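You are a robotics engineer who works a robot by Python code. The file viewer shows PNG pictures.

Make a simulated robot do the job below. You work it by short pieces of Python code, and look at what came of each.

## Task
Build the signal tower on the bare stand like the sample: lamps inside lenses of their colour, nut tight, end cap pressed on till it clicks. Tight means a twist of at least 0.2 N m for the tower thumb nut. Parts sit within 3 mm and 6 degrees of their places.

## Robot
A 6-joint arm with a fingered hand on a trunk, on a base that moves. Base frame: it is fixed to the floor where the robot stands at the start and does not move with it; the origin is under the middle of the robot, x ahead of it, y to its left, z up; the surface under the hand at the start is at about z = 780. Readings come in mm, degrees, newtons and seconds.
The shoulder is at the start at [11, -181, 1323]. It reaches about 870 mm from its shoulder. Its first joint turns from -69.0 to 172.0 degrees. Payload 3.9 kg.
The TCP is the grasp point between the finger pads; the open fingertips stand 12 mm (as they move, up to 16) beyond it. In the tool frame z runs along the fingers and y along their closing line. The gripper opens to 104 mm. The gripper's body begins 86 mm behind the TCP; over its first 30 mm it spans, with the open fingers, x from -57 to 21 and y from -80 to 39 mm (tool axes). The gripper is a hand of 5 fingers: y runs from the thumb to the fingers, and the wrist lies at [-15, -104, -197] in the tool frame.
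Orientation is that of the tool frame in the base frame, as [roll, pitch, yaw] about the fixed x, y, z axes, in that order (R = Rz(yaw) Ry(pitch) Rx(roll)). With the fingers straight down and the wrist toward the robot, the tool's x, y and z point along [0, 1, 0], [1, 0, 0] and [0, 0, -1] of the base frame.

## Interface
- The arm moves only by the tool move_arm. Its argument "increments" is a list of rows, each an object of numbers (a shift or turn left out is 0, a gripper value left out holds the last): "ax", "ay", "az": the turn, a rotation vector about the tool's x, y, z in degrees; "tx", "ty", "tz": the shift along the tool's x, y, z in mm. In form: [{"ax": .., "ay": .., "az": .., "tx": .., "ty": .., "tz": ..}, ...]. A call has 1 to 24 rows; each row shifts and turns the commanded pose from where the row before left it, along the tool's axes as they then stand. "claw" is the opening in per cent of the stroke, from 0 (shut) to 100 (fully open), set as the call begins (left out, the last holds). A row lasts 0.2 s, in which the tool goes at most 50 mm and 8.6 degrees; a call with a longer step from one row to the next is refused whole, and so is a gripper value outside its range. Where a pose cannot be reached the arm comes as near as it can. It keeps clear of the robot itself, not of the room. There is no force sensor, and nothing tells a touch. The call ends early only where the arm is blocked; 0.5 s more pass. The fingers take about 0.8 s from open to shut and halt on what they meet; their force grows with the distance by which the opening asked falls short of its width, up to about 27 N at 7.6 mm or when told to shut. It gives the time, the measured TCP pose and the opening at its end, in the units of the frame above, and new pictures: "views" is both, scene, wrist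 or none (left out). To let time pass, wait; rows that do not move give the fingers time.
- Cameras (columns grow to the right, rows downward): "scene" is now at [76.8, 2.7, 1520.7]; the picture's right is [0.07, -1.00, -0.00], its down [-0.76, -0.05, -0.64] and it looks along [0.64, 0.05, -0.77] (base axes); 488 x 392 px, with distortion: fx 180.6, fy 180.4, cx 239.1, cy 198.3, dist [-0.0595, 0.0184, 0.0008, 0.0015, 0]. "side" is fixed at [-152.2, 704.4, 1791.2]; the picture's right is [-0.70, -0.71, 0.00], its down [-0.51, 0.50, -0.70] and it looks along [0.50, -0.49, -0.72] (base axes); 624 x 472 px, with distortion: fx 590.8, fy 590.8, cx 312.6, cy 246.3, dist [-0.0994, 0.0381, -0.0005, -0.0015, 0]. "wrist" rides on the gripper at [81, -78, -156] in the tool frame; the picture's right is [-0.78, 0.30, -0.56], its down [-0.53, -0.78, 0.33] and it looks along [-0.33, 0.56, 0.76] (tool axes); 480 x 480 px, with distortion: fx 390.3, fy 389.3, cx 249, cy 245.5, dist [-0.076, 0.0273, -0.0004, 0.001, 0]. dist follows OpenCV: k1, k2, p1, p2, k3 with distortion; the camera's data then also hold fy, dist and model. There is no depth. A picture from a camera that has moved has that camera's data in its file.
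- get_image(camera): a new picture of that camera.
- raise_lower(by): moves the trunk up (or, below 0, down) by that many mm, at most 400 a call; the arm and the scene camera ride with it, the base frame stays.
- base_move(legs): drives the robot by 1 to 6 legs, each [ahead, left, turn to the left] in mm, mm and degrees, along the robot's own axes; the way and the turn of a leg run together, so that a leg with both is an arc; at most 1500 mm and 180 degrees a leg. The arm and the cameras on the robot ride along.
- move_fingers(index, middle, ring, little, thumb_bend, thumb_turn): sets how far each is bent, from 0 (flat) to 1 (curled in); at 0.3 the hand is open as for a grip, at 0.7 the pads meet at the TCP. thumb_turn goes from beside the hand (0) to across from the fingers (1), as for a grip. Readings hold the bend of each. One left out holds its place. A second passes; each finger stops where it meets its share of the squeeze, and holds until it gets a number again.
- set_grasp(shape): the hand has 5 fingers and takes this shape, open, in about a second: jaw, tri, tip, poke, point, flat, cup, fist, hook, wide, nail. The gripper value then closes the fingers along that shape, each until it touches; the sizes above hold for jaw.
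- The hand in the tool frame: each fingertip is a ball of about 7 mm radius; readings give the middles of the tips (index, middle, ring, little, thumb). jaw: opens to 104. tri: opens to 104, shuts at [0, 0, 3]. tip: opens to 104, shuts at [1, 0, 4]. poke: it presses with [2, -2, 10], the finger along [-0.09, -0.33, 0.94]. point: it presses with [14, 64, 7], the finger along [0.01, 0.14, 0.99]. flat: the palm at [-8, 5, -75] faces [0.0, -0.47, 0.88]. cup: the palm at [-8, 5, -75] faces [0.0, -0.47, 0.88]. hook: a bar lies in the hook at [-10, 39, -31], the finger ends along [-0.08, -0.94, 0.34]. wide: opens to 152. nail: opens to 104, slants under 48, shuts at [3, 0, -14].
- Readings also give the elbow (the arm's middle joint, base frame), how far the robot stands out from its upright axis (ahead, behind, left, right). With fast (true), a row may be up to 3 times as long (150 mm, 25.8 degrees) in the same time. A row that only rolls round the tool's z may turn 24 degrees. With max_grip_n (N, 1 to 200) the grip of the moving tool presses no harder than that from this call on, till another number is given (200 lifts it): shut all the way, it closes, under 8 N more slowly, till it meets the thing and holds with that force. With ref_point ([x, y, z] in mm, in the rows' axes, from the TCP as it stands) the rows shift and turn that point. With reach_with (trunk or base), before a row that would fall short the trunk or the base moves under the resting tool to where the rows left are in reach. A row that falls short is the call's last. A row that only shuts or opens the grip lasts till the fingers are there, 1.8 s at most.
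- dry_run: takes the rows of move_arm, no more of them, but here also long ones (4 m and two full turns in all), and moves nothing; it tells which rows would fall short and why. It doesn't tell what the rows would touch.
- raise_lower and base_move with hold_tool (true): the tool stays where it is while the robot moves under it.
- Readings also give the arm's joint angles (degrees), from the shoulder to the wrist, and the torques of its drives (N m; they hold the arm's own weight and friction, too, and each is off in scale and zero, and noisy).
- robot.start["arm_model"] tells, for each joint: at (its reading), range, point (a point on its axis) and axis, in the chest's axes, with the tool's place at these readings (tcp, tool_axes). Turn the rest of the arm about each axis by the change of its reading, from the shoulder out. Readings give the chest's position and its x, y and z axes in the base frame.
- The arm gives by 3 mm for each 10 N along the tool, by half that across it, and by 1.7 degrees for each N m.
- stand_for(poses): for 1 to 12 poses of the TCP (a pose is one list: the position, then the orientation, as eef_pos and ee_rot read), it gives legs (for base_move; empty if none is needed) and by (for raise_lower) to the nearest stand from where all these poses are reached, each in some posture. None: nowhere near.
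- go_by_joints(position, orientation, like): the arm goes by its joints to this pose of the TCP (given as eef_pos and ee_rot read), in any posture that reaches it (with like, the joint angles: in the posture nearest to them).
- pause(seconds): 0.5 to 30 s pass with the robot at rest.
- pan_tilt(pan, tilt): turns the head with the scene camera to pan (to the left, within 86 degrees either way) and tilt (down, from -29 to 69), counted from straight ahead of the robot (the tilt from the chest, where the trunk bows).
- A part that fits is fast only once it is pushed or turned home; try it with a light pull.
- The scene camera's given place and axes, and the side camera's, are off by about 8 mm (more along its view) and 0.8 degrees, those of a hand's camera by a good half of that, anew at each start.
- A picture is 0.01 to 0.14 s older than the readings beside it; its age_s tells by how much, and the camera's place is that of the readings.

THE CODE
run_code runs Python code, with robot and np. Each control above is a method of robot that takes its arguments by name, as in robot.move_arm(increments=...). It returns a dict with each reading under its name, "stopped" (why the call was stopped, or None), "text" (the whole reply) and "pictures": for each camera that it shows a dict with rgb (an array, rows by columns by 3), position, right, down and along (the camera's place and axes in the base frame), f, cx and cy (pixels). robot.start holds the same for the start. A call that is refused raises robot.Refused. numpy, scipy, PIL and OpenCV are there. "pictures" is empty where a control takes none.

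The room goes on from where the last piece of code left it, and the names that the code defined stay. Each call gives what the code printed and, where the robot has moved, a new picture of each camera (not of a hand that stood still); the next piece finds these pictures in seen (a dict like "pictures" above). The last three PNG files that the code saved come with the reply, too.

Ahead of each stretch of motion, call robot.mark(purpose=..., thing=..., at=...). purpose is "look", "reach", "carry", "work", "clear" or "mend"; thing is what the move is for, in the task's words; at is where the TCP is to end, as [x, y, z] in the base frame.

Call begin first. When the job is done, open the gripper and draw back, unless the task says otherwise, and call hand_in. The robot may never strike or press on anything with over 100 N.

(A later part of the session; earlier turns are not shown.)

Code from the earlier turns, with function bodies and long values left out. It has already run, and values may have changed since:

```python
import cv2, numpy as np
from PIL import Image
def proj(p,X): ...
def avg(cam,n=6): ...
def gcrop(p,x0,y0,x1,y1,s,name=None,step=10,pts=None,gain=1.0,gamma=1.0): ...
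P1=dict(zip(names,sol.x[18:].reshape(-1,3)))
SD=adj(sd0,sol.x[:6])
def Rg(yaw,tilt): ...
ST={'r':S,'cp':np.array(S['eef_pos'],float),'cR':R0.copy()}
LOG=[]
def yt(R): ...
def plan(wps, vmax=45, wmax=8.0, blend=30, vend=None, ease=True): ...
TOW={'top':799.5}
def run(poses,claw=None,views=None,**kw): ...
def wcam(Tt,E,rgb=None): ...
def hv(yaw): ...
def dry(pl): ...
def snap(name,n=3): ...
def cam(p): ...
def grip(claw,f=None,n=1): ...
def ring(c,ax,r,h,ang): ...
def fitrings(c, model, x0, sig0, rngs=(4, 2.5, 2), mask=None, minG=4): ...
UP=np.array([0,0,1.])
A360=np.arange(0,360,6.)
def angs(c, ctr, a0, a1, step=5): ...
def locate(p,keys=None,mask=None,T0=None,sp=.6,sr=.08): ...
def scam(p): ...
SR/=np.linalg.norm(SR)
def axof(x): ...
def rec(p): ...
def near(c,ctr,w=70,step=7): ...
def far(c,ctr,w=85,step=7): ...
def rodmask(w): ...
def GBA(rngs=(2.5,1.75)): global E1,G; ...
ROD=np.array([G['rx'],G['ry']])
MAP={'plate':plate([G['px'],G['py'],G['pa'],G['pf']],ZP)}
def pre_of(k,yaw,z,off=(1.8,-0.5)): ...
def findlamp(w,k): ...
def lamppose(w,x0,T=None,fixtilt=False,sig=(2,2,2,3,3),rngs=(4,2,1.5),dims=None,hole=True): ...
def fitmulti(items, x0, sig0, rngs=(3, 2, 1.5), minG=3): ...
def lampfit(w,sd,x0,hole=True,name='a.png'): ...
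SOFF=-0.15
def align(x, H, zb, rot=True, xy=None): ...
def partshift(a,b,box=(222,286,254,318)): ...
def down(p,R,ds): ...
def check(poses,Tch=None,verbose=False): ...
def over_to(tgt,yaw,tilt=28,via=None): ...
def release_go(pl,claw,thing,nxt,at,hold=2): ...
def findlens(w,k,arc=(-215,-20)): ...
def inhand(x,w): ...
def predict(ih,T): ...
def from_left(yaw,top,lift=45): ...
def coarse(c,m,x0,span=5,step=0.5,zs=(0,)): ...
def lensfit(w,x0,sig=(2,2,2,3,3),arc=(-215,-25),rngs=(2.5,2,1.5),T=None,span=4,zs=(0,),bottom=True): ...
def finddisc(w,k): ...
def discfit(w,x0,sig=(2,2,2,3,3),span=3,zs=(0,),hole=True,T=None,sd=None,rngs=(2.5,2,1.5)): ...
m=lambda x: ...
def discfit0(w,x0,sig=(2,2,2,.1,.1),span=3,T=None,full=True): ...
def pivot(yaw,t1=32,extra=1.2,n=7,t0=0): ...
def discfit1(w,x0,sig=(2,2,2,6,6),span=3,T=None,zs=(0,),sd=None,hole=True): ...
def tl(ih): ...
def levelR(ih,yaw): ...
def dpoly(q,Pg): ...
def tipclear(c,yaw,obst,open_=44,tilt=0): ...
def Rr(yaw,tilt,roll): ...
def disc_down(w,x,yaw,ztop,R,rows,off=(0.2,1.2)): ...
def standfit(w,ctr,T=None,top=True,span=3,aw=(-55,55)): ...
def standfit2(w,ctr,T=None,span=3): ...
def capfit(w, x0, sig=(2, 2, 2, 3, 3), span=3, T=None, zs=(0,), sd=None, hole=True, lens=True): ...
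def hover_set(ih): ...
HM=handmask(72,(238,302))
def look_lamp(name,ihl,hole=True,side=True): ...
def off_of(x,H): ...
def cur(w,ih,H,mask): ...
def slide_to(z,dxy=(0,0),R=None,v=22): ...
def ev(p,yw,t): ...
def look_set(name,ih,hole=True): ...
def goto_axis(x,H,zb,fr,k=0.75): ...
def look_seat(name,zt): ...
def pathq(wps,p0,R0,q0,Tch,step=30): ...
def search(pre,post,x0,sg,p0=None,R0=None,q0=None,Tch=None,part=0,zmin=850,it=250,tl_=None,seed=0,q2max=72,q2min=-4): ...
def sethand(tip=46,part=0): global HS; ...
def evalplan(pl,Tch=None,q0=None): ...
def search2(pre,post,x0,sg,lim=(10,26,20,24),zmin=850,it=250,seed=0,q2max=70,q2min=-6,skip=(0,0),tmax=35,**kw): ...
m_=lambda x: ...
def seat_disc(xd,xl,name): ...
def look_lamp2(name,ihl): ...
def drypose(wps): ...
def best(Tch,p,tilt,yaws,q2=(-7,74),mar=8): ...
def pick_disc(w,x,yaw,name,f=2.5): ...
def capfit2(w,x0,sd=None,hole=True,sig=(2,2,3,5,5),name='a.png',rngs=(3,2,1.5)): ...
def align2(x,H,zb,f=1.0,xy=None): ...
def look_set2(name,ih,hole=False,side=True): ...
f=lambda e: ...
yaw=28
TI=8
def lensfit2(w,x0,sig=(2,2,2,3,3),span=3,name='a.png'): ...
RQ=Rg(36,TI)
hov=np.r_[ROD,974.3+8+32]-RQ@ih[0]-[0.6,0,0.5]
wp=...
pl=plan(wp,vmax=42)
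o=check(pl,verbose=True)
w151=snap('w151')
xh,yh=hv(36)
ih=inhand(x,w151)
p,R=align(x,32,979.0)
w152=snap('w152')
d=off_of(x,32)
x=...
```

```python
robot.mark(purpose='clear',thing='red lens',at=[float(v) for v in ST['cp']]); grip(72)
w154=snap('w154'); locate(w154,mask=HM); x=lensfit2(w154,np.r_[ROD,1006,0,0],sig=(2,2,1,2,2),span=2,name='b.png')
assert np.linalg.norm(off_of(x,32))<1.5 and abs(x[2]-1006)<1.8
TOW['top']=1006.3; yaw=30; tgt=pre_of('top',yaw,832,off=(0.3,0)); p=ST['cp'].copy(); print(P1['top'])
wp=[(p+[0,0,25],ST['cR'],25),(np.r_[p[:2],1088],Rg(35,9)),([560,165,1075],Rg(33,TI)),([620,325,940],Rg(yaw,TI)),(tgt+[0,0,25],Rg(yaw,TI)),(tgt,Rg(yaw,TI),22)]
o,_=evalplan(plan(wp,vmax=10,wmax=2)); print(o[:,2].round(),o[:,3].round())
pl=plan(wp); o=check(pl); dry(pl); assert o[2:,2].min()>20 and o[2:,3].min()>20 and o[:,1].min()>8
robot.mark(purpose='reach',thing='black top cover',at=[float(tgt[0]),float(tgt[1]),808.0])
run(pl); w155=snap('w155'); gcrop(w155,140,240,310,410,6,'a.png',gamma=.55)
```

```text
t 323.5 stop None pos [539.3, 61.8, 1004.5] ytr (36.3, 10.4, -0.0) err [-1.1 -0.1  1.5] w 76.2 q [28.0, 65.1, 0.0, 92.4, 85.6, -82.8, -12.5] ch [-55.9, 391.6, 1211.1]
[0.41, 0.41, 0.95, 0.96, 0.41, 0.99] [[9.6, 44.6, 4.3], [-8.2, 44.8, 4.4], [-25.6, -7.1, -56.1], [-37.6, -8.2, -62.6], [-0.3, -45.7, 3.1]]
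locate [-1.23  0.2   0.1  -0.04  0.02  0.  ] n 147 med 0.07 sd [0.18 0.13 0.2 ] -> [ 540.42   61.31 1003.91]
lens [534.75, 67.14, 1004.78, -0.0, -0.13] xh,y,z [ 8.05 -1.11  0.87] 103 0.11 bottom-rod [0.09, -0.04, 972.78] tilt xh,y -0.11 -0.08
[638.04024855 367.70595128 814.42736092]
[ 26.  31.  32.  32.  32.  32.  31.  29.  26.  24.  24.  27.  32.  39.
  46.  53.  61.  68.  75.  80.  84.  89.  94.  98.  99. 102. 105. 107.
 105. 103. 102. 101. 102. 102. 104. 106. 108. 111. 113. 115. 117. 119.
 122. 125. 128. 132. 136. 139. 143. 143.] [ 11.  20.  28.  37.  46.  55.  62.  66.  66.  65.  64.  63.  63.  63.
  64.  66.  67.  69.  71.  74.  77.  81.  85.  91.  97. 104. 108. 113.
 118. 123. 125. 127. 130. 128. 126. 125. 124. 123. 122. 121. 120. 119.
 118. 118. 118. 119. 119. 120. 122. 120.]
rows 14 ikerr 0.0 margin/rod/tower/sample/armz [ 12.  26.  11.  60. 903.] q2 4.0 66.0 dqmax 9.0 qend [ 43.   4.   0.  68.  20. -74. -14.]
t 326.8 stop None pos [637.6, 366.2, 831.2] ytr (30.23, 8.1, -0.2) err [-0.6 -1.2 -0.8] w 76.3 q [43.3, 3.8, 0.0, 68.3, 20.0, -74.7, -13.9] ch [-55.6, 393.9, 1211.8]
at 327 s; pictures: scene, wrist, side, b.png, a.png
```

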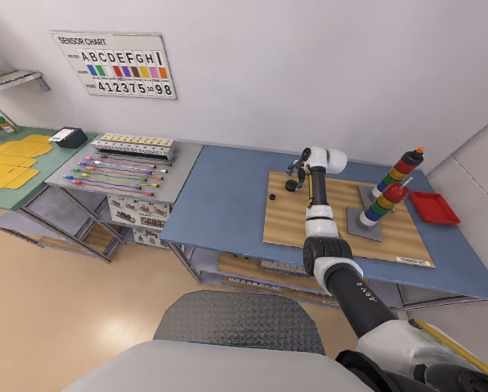

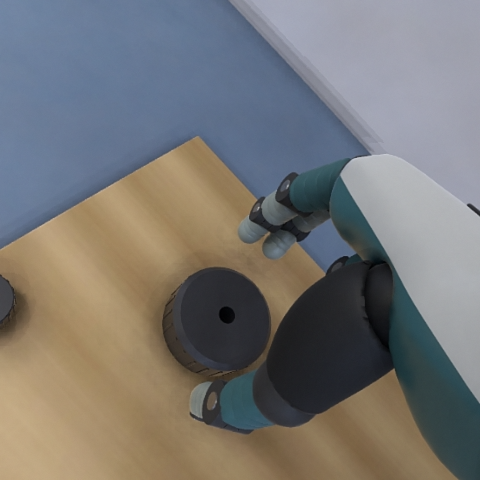

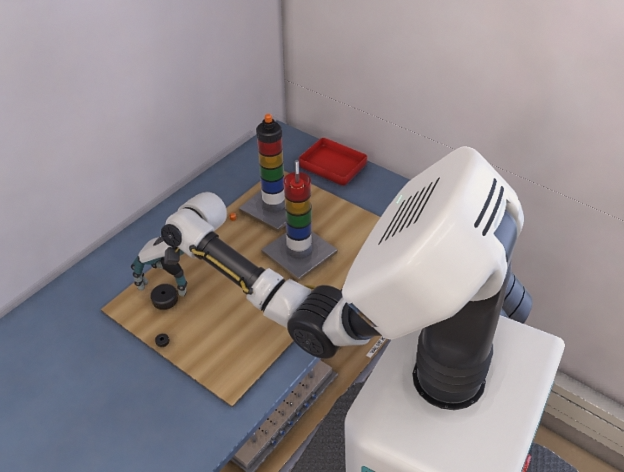

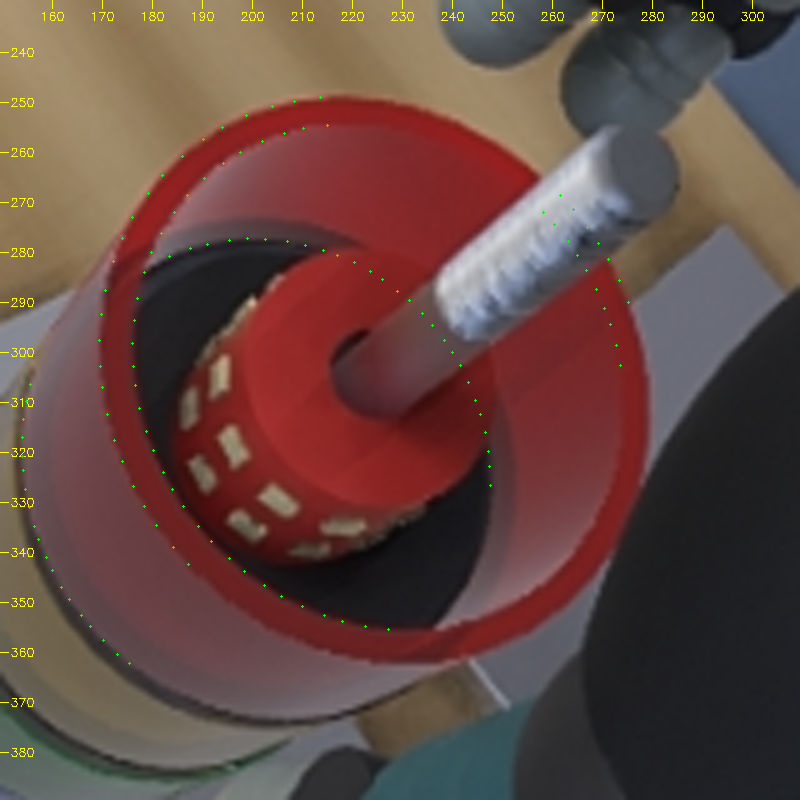

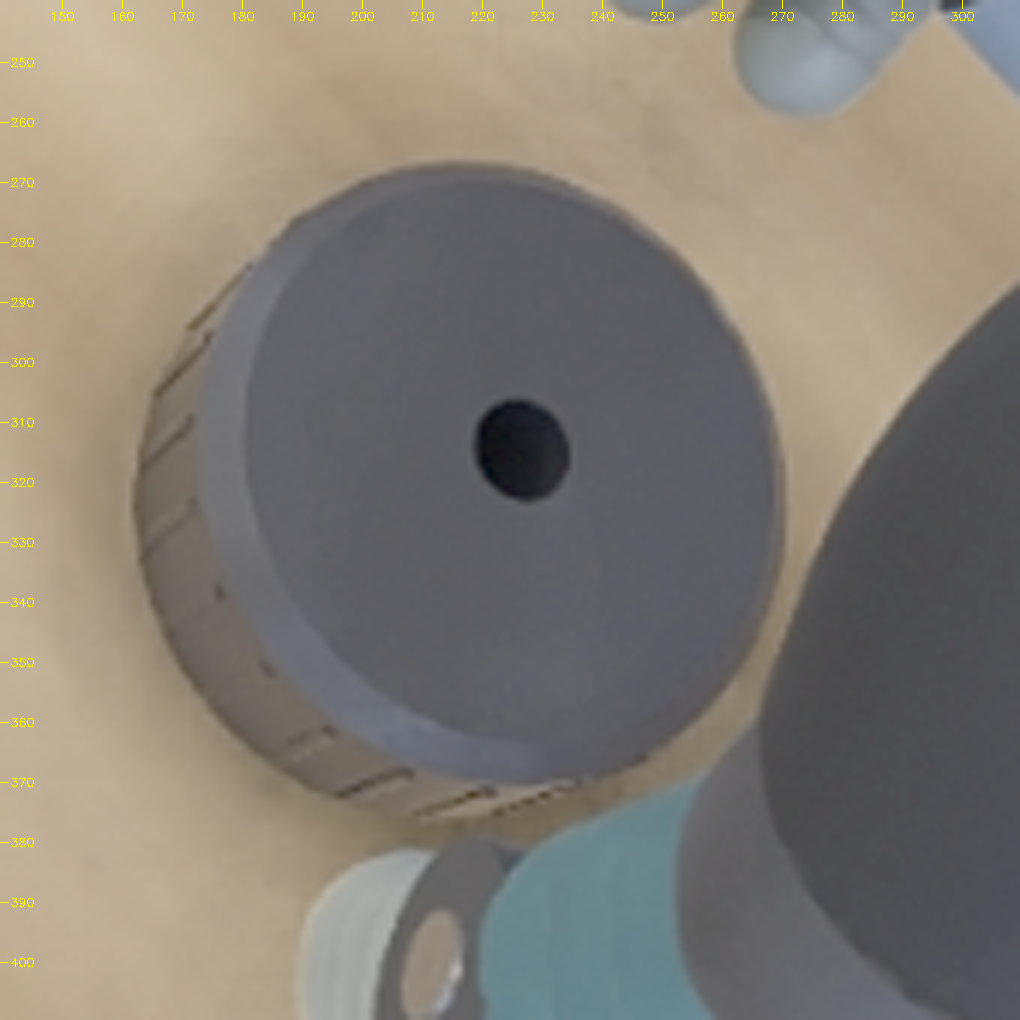

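```python
MAP.pop('top',None); c=cam(w155); ctr=P1['top'].copy()
At=angs(c,ctr,95,250,5); Ac=angs(c,ctr,-125,50,5); Ac2=angs(c,ctr,90,200,5); Ab=angs(c,ctr,100,200,5)
m_=lambda x:[ring(x[:3],UP,4.47,0,A360),ring(x[:3],UP,x[3],0,At),ring(x[:3],UP,27.95,-x[4],Ac),ring(x[:3],UP,27.95,-x[4],Ac2),ring(x[:3],UP,x[6],-x[5],Ab)]
x0=coarse(c,m_,np.r_[ctr,25,3,23,28],3); xx,i=fitrings(c,m_,x0,[3,3,1,1,1,.3,.5],rngs=(3,2,1.5),minG=1.5); print(xx.round(2),i['n'],i['med'],i['sd'].round(2))
gcrop(w155,150,255,290,390,7,'a.png',gamma=.55,pts=i['fit']); TD=xx[3:].copy(); xt=xx[:3].copy()
```

```text
[638.19 368.16 813.79  24.89   3.16  22.99  27.88] 171 0.07369530173846589 [0.1  0.02 0.19 0.04 0.08 0.28 0.1 ]
at 327 s; pictures: a.png
```

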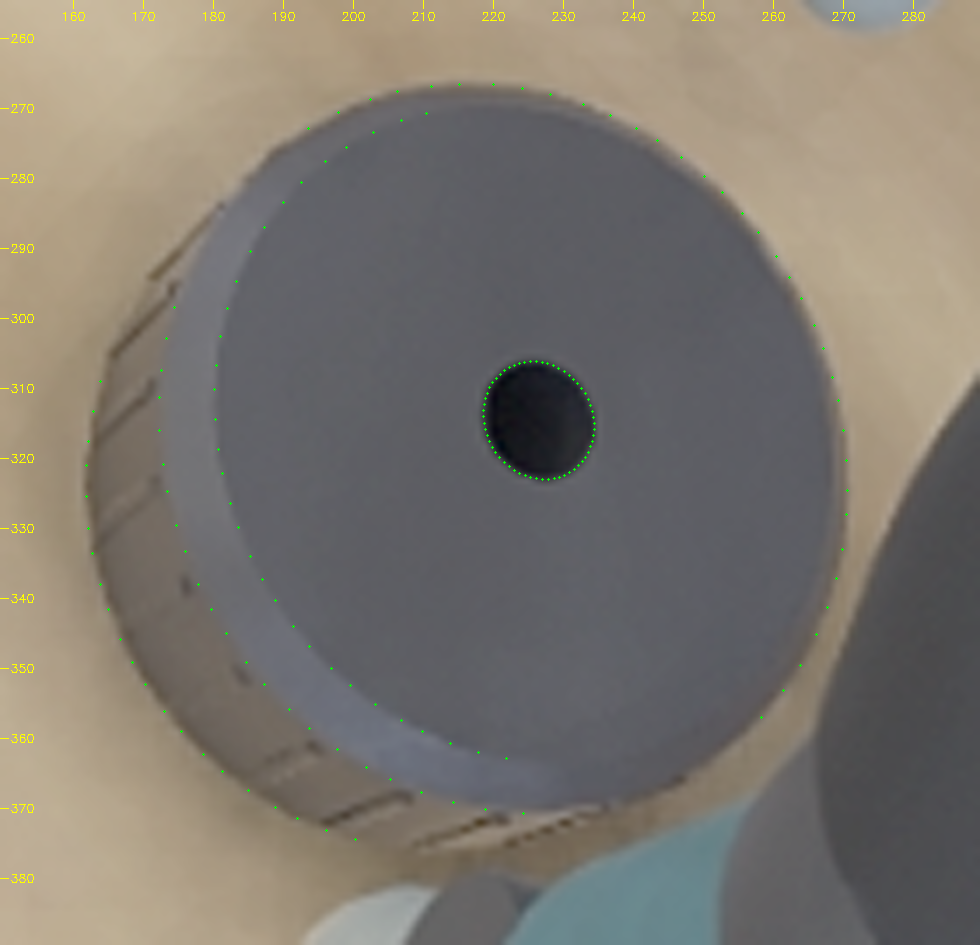

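```python
def topfit(w,x0,sig=(2,2,2,3,3),span=3,hole=True,name='a.png',sd=None):
    T=w.get('TL',w['T']); c=wcam(T,E1,w['rgb']); ctr=np.array(x0[:3],float)
    At=angs(c,ctr,120,250,5); Ac=angs(c,ctr,-125,-100,5); Ac1=angs(c,ctr,-45,0,5); Ac2=angs(c,ctr,125,200,5); Ab=angs(c,ctr,122,200,4)
    def m(x):
        ax=axof(x); C=x[:3]; L=[ring(C,ax,TD[0],0,At),ring(C,ax,27.95,-TD[1],Ac),ring(C,ax,27.95,-TD[1],Ac1),ring(C,ax,27.95,-TD[1],Ac2),ring(C,ax,TD[3],-TD[2],Ab)]
        return L+([ring(C,ax,4.47,0,A360)] if hole else [])
    x0=coarse(c,m,x0[:5],span); items=[(c,m,.3,1)]
    if sd is not None:
        cs=scam(sd); An=near(cs,ctr,60,5); Af=far(cs,ctr,45,6)
        def ms(x):
            ax=axof(x); C=x[:3]+x[5]*np.array(SD['down'])+SOFF*SR; return [ring(C,ax,28,-23,An),ring(C,ax,26.5,-1,Af)]
        items.append((cs,ms,.4,.6))
    x,i=fitmulti(items,[*x0,-.8],[*sig,.7],rngs=(3,2,1.5),minG=1.5); ax=axof(x); xh,yh=hv(yt(T[:3,:3])[0]); d=x[:3]-T[:3,3]
    print('cover',x.round(2).tolist(),'xh,y,z',np.round([d@xh,d@yh,d[2]],2),i['n'],round(i['med']*.3,2),'bottom-rod',(x[:3]-26*ax-np.r_[ROD,0]).round(2).tolist(),'tilt xh,y',np.degrees(ax@xh).round(2),np.degrees(ax@yh).round(2))
    im=gcrop(w,150,230,310,390,5,pts=proj(c,np.vstack(m(x))),gamma=.55)
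    if sd is not None:
        u=proj(cs,x[:3])[0].astype(int); im=np.hstack([im,gcrop(sd,u[0]-25,u[1]-14,u[0]+25,u[1]+36,16,gamma=.6,pts=proj(cs,np.vstack(ms(x))))])
    Image.fromarray(im).save(name); return x
xh,yh=hv(yaw); R=Rg(yaw,TI)
def centre_on(w,x,oxh,oy,oz,fr):
    d=x[:3]-w['T'][:3,3]; p=ST['cp']+(d@xh-oxh)*xh+(d@yh-oy)*yh+[0,0,d[2]-oz]; H_=ST['cp'][2]-p[2]; return run([(p+[0,0,H_*f],R) for f in fr])
centre_on(w155,xt,0.3,0.0,7.0,[.72,.38,.1,0])
w156=snap('w156'); x=topfit(w156,np.r_[xt,0,0],sig=(2,2,2,.1,.1)); d=x[:3]-w156['T'][:3,3]
if abs(d@xh-0.3)>0.45:
    centre_on(w156,x,0.3,d@yh*0.4,d[2],[0]); w156=snap('w156b'); x=topfit(w156,x,sig=(2,2,2,.1,.1))
grip(0,4.5,n=2); w157=snap('w157'); x=topfit(w157,x); ih=inhand(x,w157); print(tl(ih))
```

```text
t 327.9 stop None pos [637.7, 369.0, 804.7] ytr (30.23, 8.1, -0.2) err [-1.1  0.3 -2.8] w 76.3 q [42.6, 3.4, 0.0, 64.6, 20.1, -70.6, -15.2] ch [-55.8, 394.0, 1211.8]
cover [638.71, 368.27, 813.38, 0.18, -0.04, -0.8] xh,y,z [-1.23  0.27  8.22] 137 0.11 bottom-rod [103.97, 301.03, 787.38] tilt xh,y -0.13 0.13
t 328.5 stop None pos [637.5, 367.6, 806.8] ytr (30.21, 8.1, -0.1) err [-2.3  0.1 -0.7] w 76.3 q [42.7, 3.6, 0.0, 64.7, 20.3, -70.7, -15.3] ch [-55.8, 393.9, 1211.8]
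cover [638.18, 368.33, 814.35, 0.16, 0.0, -0.8] xh,y,z [0.71 0.52 7.05] 137 0.1 bottom-rod [103.45, 301.07, 788.35] tilt xh,y -0.08 0.14
t 330.2 stop None pos [637.5, 367.6, 806.8] ytr (30.21, 8.1, -0.1) err [-2.3  0.1 -0.7] w 52.9 q [42.7, 3.6, 0.0, 64.7, 20.3, -70.8, -15.3] ch [-55.7, 394.0, 1211.8]
[0.52, 0.51, 0.95, 0.96, 0.48, 1.0] [[9.7, 29.8, 3.9], [-7.2, 32.0, 3.0], [-25.6, -7.1, -56.1], [-35.9, -7.6, -62.1], [0.4, -37.3, 3.6]]
cover [636.06, 366.96, 814.64, -0.62, -0.63, -0.8] xh,y,z [ 0.63 -1.95  7.35] 134 0.11 bottom-rod [101.68, 299.99, 788.65] tilt xh,y -0.23 -0.85
(array([ 1.66, -1.96, -7.19]), array([ 7.86, -0.94]))
at 330 s; pictures: scene, wrist, side, a.png
```

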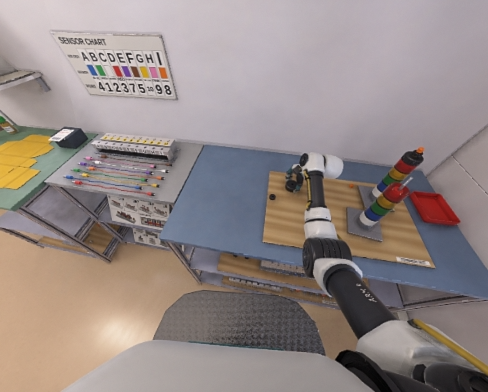

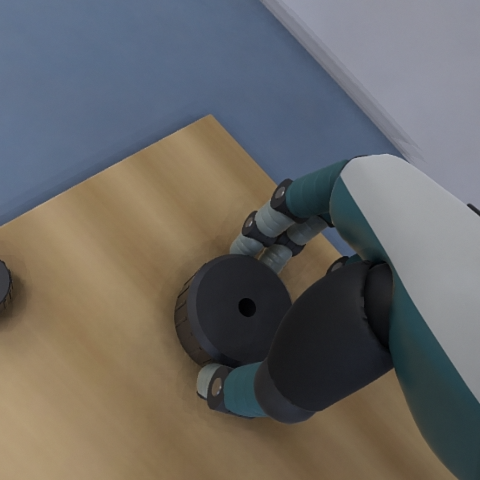

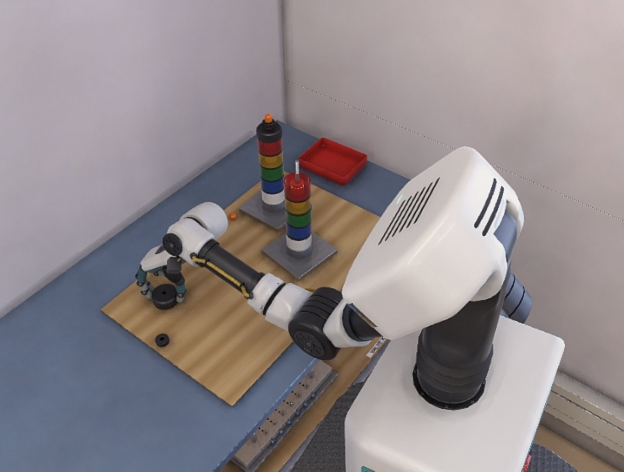

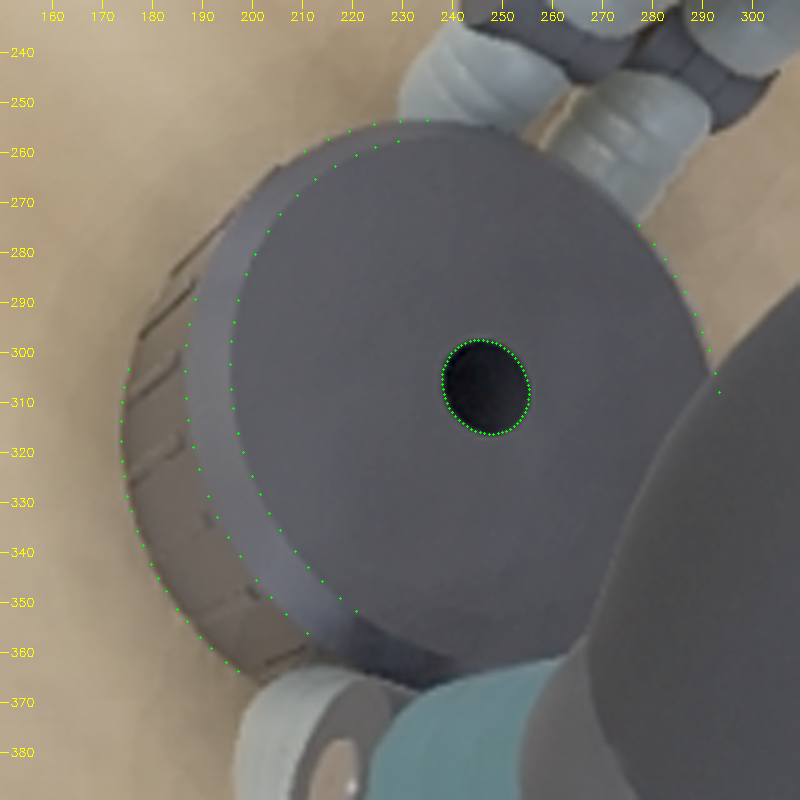

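```python
import inspect
print(ST['cp'],yt(ST['cR']),MAP.keys(),P1, TD)
```

```text
[639.75357828 367.48238769 807.52099453] (30.0, 8.0, 0.0) dict_keys(['plate', 'nut', 'be1', 'be2']) {'bc1': array([716.09348002, 481.53503534, 786.35791928]), 'bc2': array([342.48782644, 425.09665599, 786.36794993]), 'bc3': array([ 431.58823697, -167.69416529,  786.35643146]), 'bc4': array([ 805.60149381, -110.86248453,  786.35710677]), 'cap': array([734.15647014, 100.47735087, 800.12180566]), 'd1': array([626.53508054, 215.81885362, 799.21966558]), 'd2': array([589.93103047, -82.78784783, 799.34646635]), 'd3': array([462.49144364, 252.13455818, 799.35      ]), 'd4': array([402.7904306 , 379.44028913, 799.34646635]), 'fh': array([ 585.75150971,   61.53712844, 1095.39896061]), 'foot': array([727.95044979, 161.05529062, 815.85640535]), 'lampB': array([407.97919457, 229.06162703, 813.34646635]), 'lampG': array([433.66152765,  25.52724113, 813.34646635]), 'lampR': array([556.06242725, 206.06757514, 813.23813997]), 'lampW': array([442.58866109, -95.5011514 , 813.34646635]), 'lampY': array([387.78964191, 308.31170701, 813.34646635]), 'lensB': array([658.85150792, 113.58659549, 820.34646635]), 'lensG': array([519.89910708, 367.12943795, 820.25992247]), 'lensR': array([558.55236671, 287.25026634, 820.25992247]), 'lensW': array([511.98162609, -67.65191658, 820.34646635]), 'lensY': array([704.5       , 253.        , 820.34646635]), 'nut': array([549.0063984 , 435.80519805, 803.96794038]), 'rodbase': array([535.14534965,  66.7389925 , 800.34514772]), 'rodtop': array([ 535.22044639,   66.76129497, 1054.55417589]), 'samplecap': array([ 689.2565205 ,    5.87346355, 1058.28913409]), 'sp1': array([741.08579806,  74.53067222, 800.28676134]), 'sp3': array([638.57983559, -65.28601584, 800.321161  ]), 'st1':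 array([596.01758283, 128.25641093, 800.30709176]), 'st2': array([473.20240719, 126.8709598 , 800.34027501]), 'st3': array([474.44524022,   4.96966644, 800.29601174]), 'st4': array([596.33685395,   4.41084397, 800.31314905]), 'tabFR': array([ 982.60348884, -269.80961205,  778.03585008]), 'tabNR': array([ 391.90835581, -351.50454339,  778.03585008]), 'top': array([638.04024855, 367.70595128, 814.42736092]), 'tr1': array([ 769.50924537, -155.75312999,  810.28020022]), 'tr2': array([ 785.23530241, -267.21022435,  810.28713108]), 'tr3': array([ 646.02165848, -286.83891409,  810.29285383]), 'tr4': array([ 628.83376906, -175.25594394,  810.27567313])} [24.88832774  3.16416639 22.98978192 27.88395791]
at 330 s; pictures: none, as the robot has not moved
```

```python
w=snap('w158'); sd=avg('side'); sc=avg('scene')
Image.fromarray(w['rgb']).resize((960,960),Image.BICUBIC).save('a.png')
Image.fromarray(sd['rgb']).resize((1248,944),Image.BICUBIC).save('b.png')
Image.fromarray(sc['rgb']).resize((976,784),Image.BICUBIC).save('c.png')
print(ST['r']['text'])
```

```text
time_s: 330.2
eef_pos: [637.5, 367.6, 806.8]
ee_rot: [-179.9, -8.1, 120.2]
grip_width: 52.9
shape: tri
bend: [0.52, 0.51, 0.95, 0.96, 0.48, 1.0]
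fingertips: [[9.7, 29.8, 3.9], [-7.2, 32.0, 3.0], [-25.6, -7.1, -56.1], [-35.9, -7.6, -62.1], [0.4, -37.3, 3.6]]
joint angles: [42.7, 3.6, 0.0, 64.7, 20.3, -70.8, -15.3]
joint torques: [16.93, 1.36, -0.21, 6.82, -0.48, 0.55, 0.01]
elbow: [256.2, 266.7, 975.8]
joints allow a turn about the tool's z of: [90.0, -40.0]
trunk travel left (down, up): [-315.0, 142.0]
robot x, y, heading: [-43.9, 401.6, 14.8]
stands out: [723.0, 288.0, 284.0, 319.0]
chest position: [-55.7, 394.0, 1211.8]
chest axes: [[0.9658, 0.2532, -0.0563], [-0.2535, 0.9673, 0.0021], [0.055, 0.0122, 0.9984]]
head pan, tilt: [4.2, 49.8]
at 330 s; pictures: a.png, b.png, c.png
```

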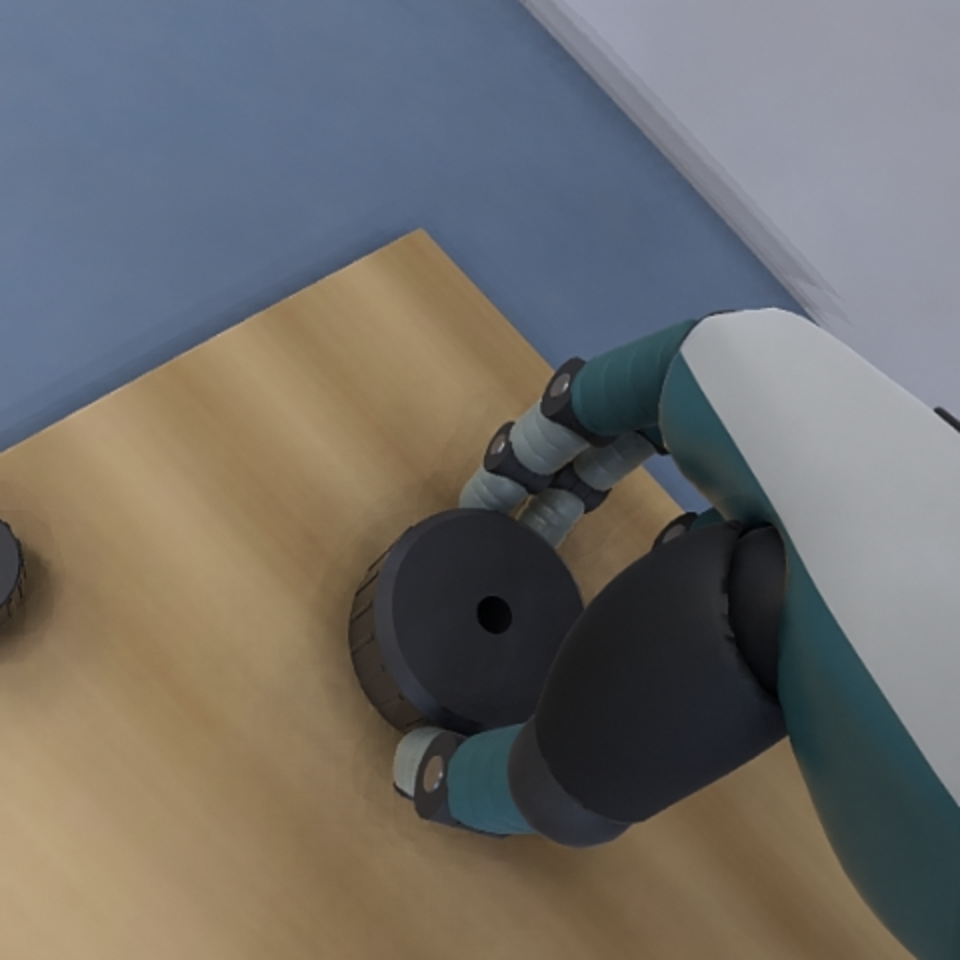

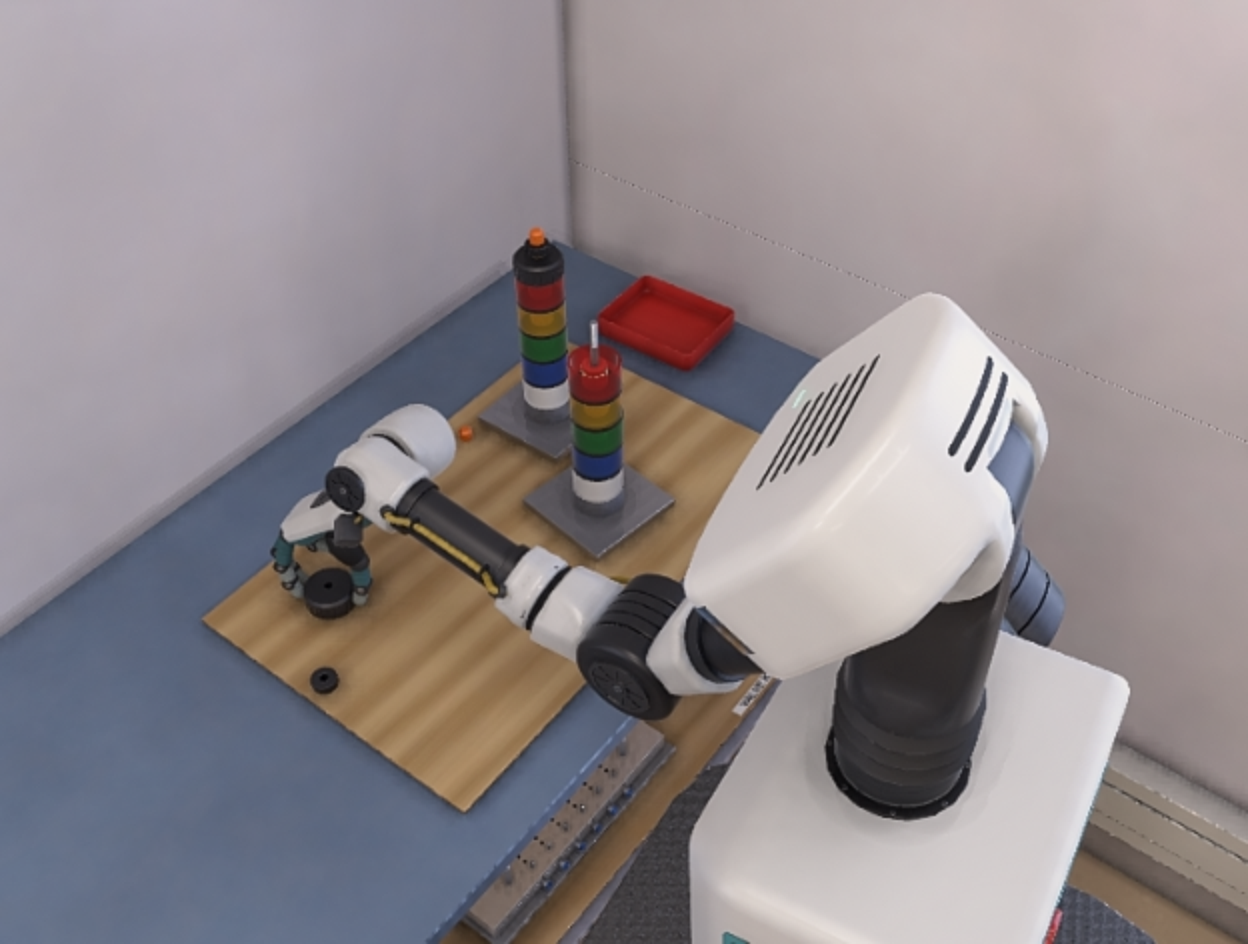

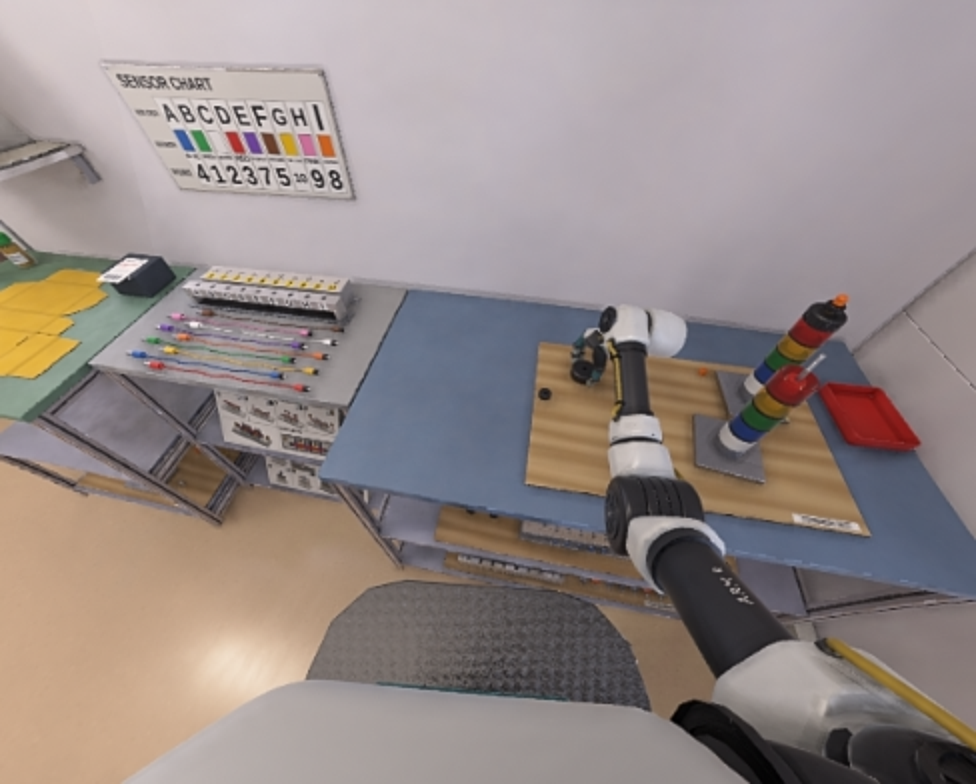

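```python
print(ih, [ (l.get('grip_width'), l.get('fingertips')[0],l.get('fingertips')[1],l.get('fingertips')[4]) for l in LOG[-4:]])
sethand(34,30)
R=Rg(30,8); p=ST['cp'].copy()
wps=[(p+[0,0,12],R,25),(p+[0,0,50],R),([620,325,950],Rg(31,8)),([560,165,1096],Rg(35,8)),(np.r_[ROD,1092]+[3,12,0],Rg(36,8)),(np.r_[ROD,1081]+[1.3,1.0,0],Rg(36,8),30)]
pl=plan(wps); o=check(pl); dry(pl)
```

```text
(array([ 1.66081271, -1.96211228, -7.18577247]), array([ 0.1367656 , -0.01636293, -0.99046829])) [(76.3, [9.6, 44.6, 4.3], [-8.2, 44.8, 4.4], [-0.3, -45.7, 3.1]), (76.3, [9.6, 44.6, 4.3], [-8.2, 44.8, 4.4], [-0.3, -45.7, 3.1]), (76.3, [9.6, 44.6, 4.3], [-8.2, 44.8, 4.4], [-0.3, -45.7, 3.1]), (52.9, [9.7, 29.8, 3.9], [-7.2, 32.0, 3.0], [0.4, -37.3, 3.6])]
rows 13 ikerr 0.0 margin/rod/tower/sample/armz [  9. -10.  40.  84. 903.] q2 4.0 66.0 dqmax 9.0 qend [ 38.  66.   0.  95.  85. -92.  -8.]
at 330 s; pictures: scene, wrist, side
```

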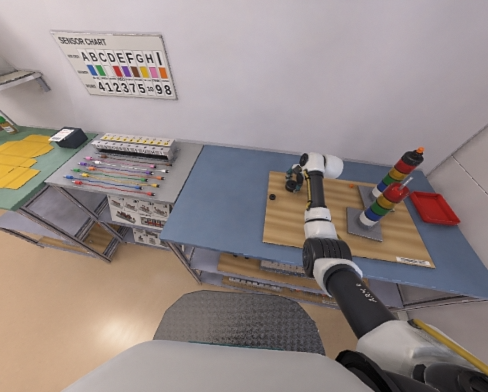

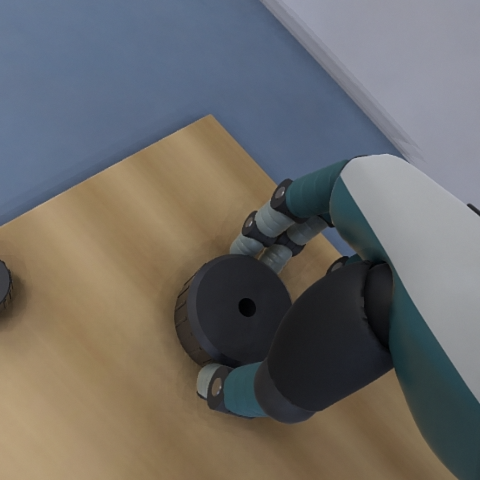

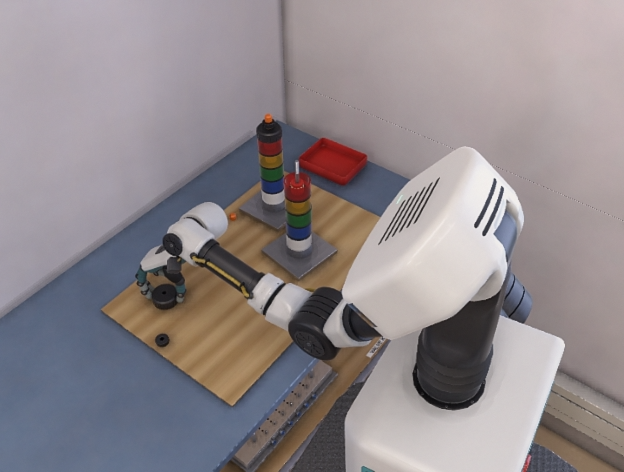

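```python
robot.mark(purpose='carry',thing='black top cover',at=[534.7,67.3,1022])
p=ST['cp'].copy()
r=run(down(p,R,[-2,-7,-14,-20]),claw=0,max_grip_n=4.5); print(r['fingertips'])
w=snap('w159'); locate(w,mask=HM); rec(w); x=topfit(w,predict(ih,w['TL']))
```

```text
t 331.5 stop None pos [639.4, 366.4, 824.8] ytr (30.21, 8.1, -0.1) err [-0.4 -1.1 -2.7] w 49.8 q [43.3, 3.8, 0.0, 67.2, 20.1, -73.7, -14.2] ch [-55.7, 394.1, 1211.8]
[[9.1, 31.0, 4.2], [-7.5, 30.7, 4.0], [-25.1, -5.6, -63.1], [-36.2, -7.3, -68.2], [-0.4, -34.7, 2.6]]
locate [ 0.59  0.19 -0.14 -0.01 -0.   -0.08] n 27 med 0.04 sd [0.12 0.47 0.46] -> [639.94 366.86 825.61]
bias [639.8 367.5 827.5] [ 0.19 -0.63 -1.91] rot [0.08 0.1  0.31] [16.96, 1.76, -0.45, 7.31, -0.36, 0.48, 0.08]
cover [639.61, 366.74, 832.77, 1.48, -2.41, -0.8] xh,y,z [ 0.07 -0.35  7.15] 139 0.09 bottom-rod [104.28, 300.58, 806.8] tilt xh,y -2.83 0.06
at 331 s; pictures: scene, wrist, side, a.png
```

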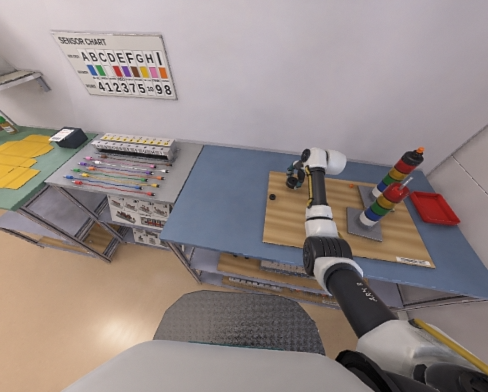

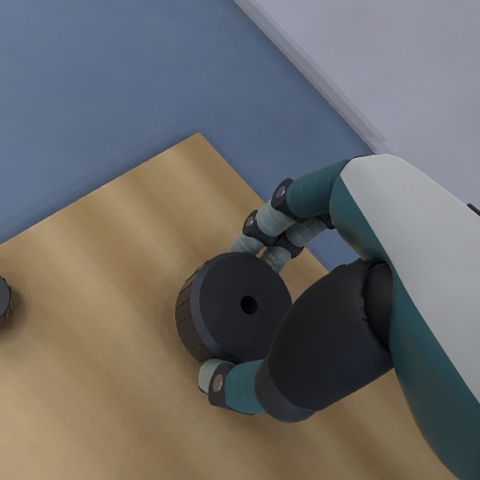

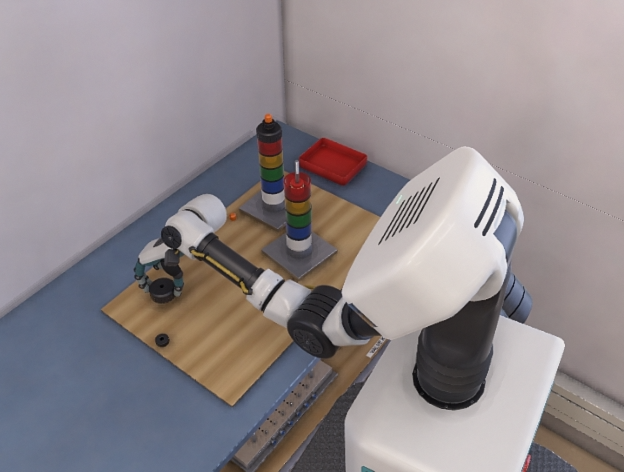

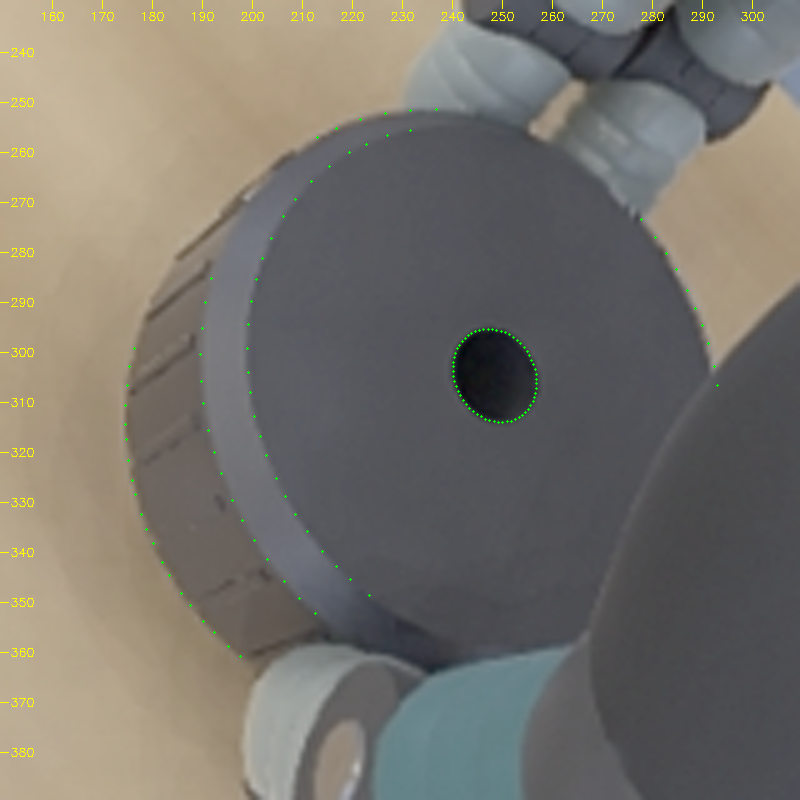

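```python
ih=inhand(x,w); print(ih)
sethand(34,16)
p=ST['cp'].copy(); R=Rg(30,8); Re=Rg(36,5.2)
wps=[(p+[0,0,30],R),([620,325,950],Rg(31,7.5)),([560,165,1096],Rg(35,6)),(np.r_[ROD,1092]+[3,12,0],Re),(np.r_[ROD,1081]+[0.3,0.3,0],Re,30)]
pl=plan(wps); o=check(pl); dry(pl)
assert o[:,1].min()>5 and o[:,3].min()>20
r=run(pl); print(r['fingertips'])
w=snap('w160'); locate(w,mask=HM); rec(w); x=topfit(w,predict(ih,w['TL']),sd=avg('side'))
```

```text
(array([ 1.08051036, -0.35143926, -7.07295407]), array([ 9.21775314e-02,  2.74074609e-04, -9.95742551e-01]))
rows 12 ikerr 0.0 margin/rod/tower/sample/armz [  9.   4.  54.  87. 907.] q2 4.0 67.0 dqmax 10.0 qend [ 36.  67.   0.  97.  84. -90.  -8.]
t 334.2 stop None pos [536.8, 67.0, 1084.0] ytr (36.02, 5.3, -0.2) err [ 1.8 -0.6  3. ] w 49.7 q [38.6, 65.0, 0.0, 97.1, 81.8, -92.7, -7.0] ch [-57.8, 391.2, 1211.6]
[[9.1, 31.0, 4.2], [-7.5, 30.7, 4.0], [-25.2, -4.6, -63.1], [-36.2, -8.0, -68.6], [0.2, -33.8, 3.4]]
locate [-1.24 -0.09  0.73 -0.04  0.07 -0.05] n 125 med 0.07 sd [0.37 0.25 0.26] -> [ 537.08   65.64 1083.8 ]
bias [ 535.    67.6 1081. ] [ 2.12 -1.92  2.8 ] rot [0.1  0.19 0.03] [9.66, 13.23, -0.16, 2.48, -0.36, 0.77, -0.04]
cover [536.94, 65.51, 1090.75, 0.68, -0.69, -0.53] xh,y,z [-0.02 -0.19  6.95] 180 0.11 bottom-rod [1.97, -1.43, 1064.75] tilt xh,y -0.96 0.14
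at 334 s; pictures: scene, wrist, side, a.png
```

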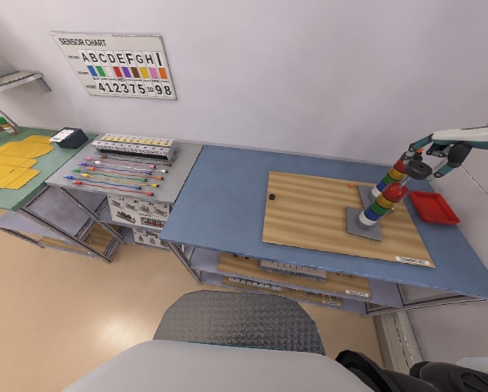

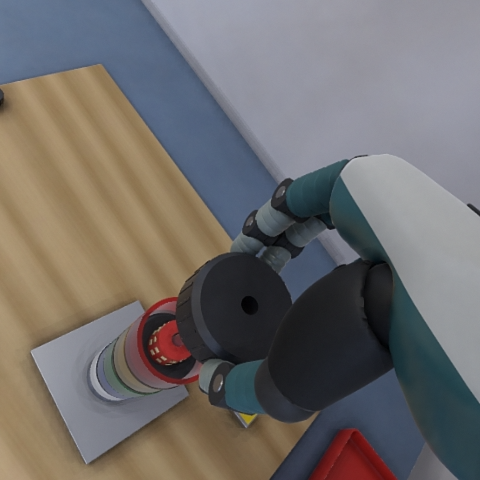

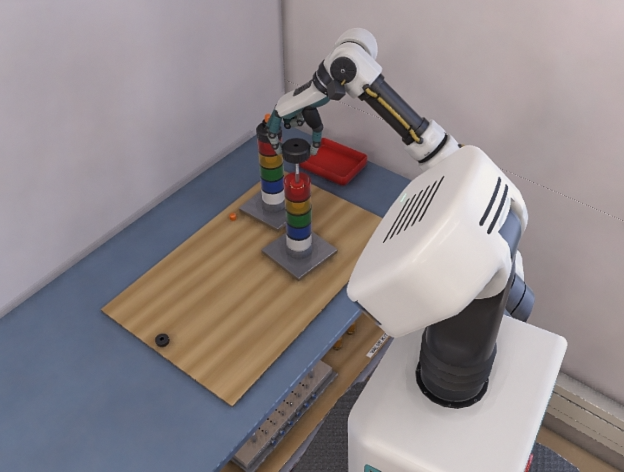

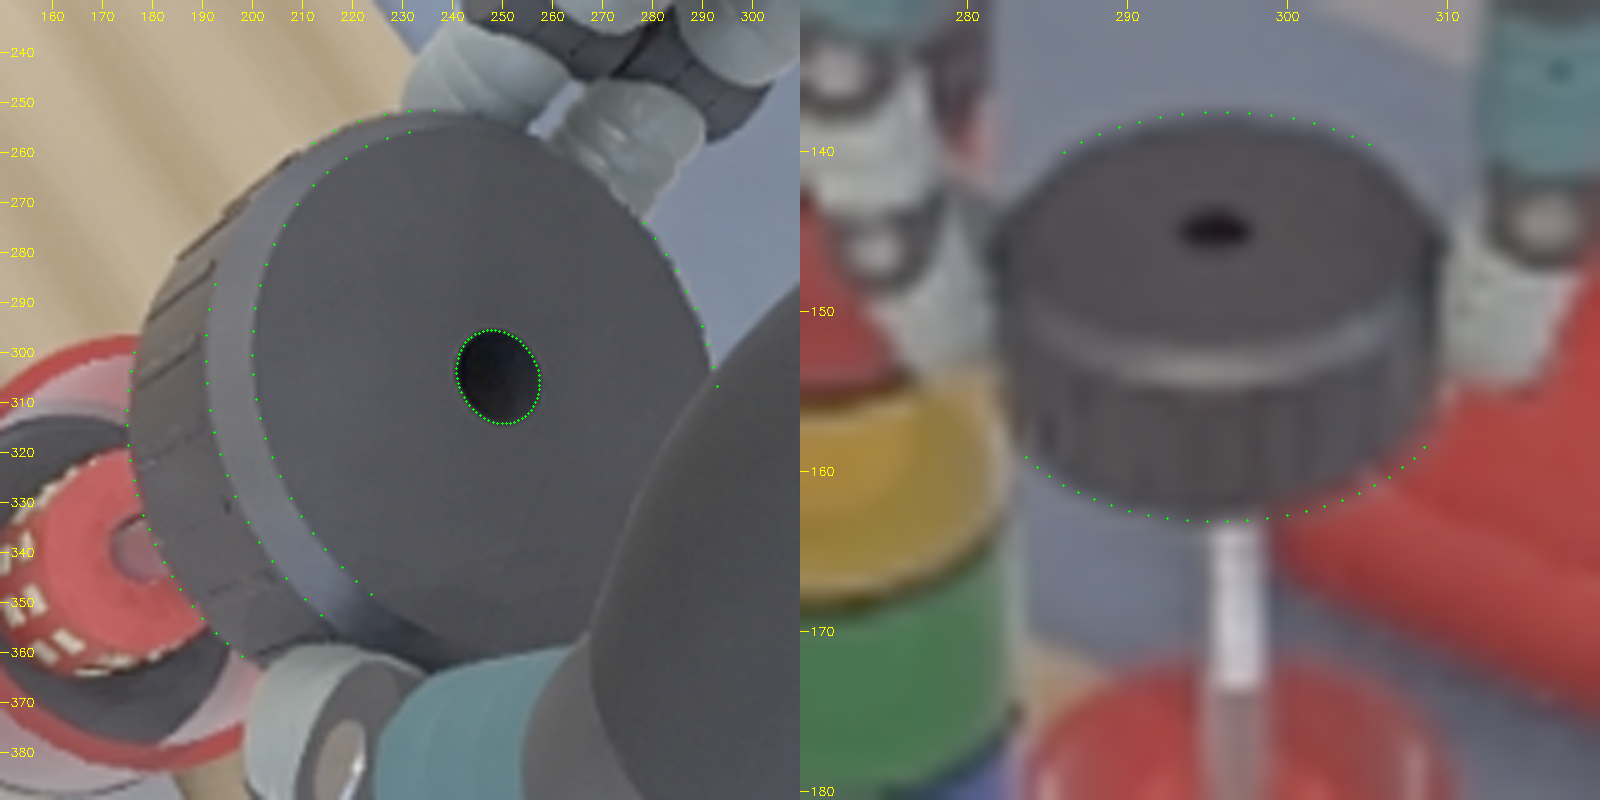

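```python
ih=inhand(x,w)
p,Rn=align(x,26,1058.0); p[:2]=ST['cp'][:2]+0.85*(p[:2]-ST['cp'][:2]); print(p,yt(Rn))
r=run(down(p,Rn,[-3,0]))
w=snap('w161'); locate(w,mask=HM); rec(w); x=topfit(w,predict(ih,w['TL']),sd=avg('side'))
```

```text
[ 533.11993887   68.94376952 1074.20614652] (36.0, 4.24, 0.14)
t 335.0 stop None pos [536.0, 67.8, 1077.0] ytr (36.41, 4.1, -0.1) err [ 2.9 -1.1  2.8] w 49.7 q [35.8, 66.5, 0.0, 98.7, 82.3, -90.0, -7.2] ch [-57.6, 391.5, 1211.6]
locate [-0.41 -0.3   0.23 -0.04  0.16 -0.13] n 127 med 0.07 sd [0.38 0.24 0.24] -> [ 535.93   67.53 1076.28]
bias [ 533.1   68.9 1074.2] [ 2.81 -1.41  2.08] rot [-0.    0.19  0.51] [10.4, 12.86, -0.42, 2.79, -0.45, 0.78, 0.06]
cover [535.69, 67.47, 1083.26, 0.08, -0.14, -0.54] xh,y,z [ 0.1  -0.23  6.97] 175 0.13 bottom-rod [0.99, 0.28, 1057.26] tilt xh,y -0.16 -0.02
at 335 s; pictures: scene, wrist, side, a.png
```

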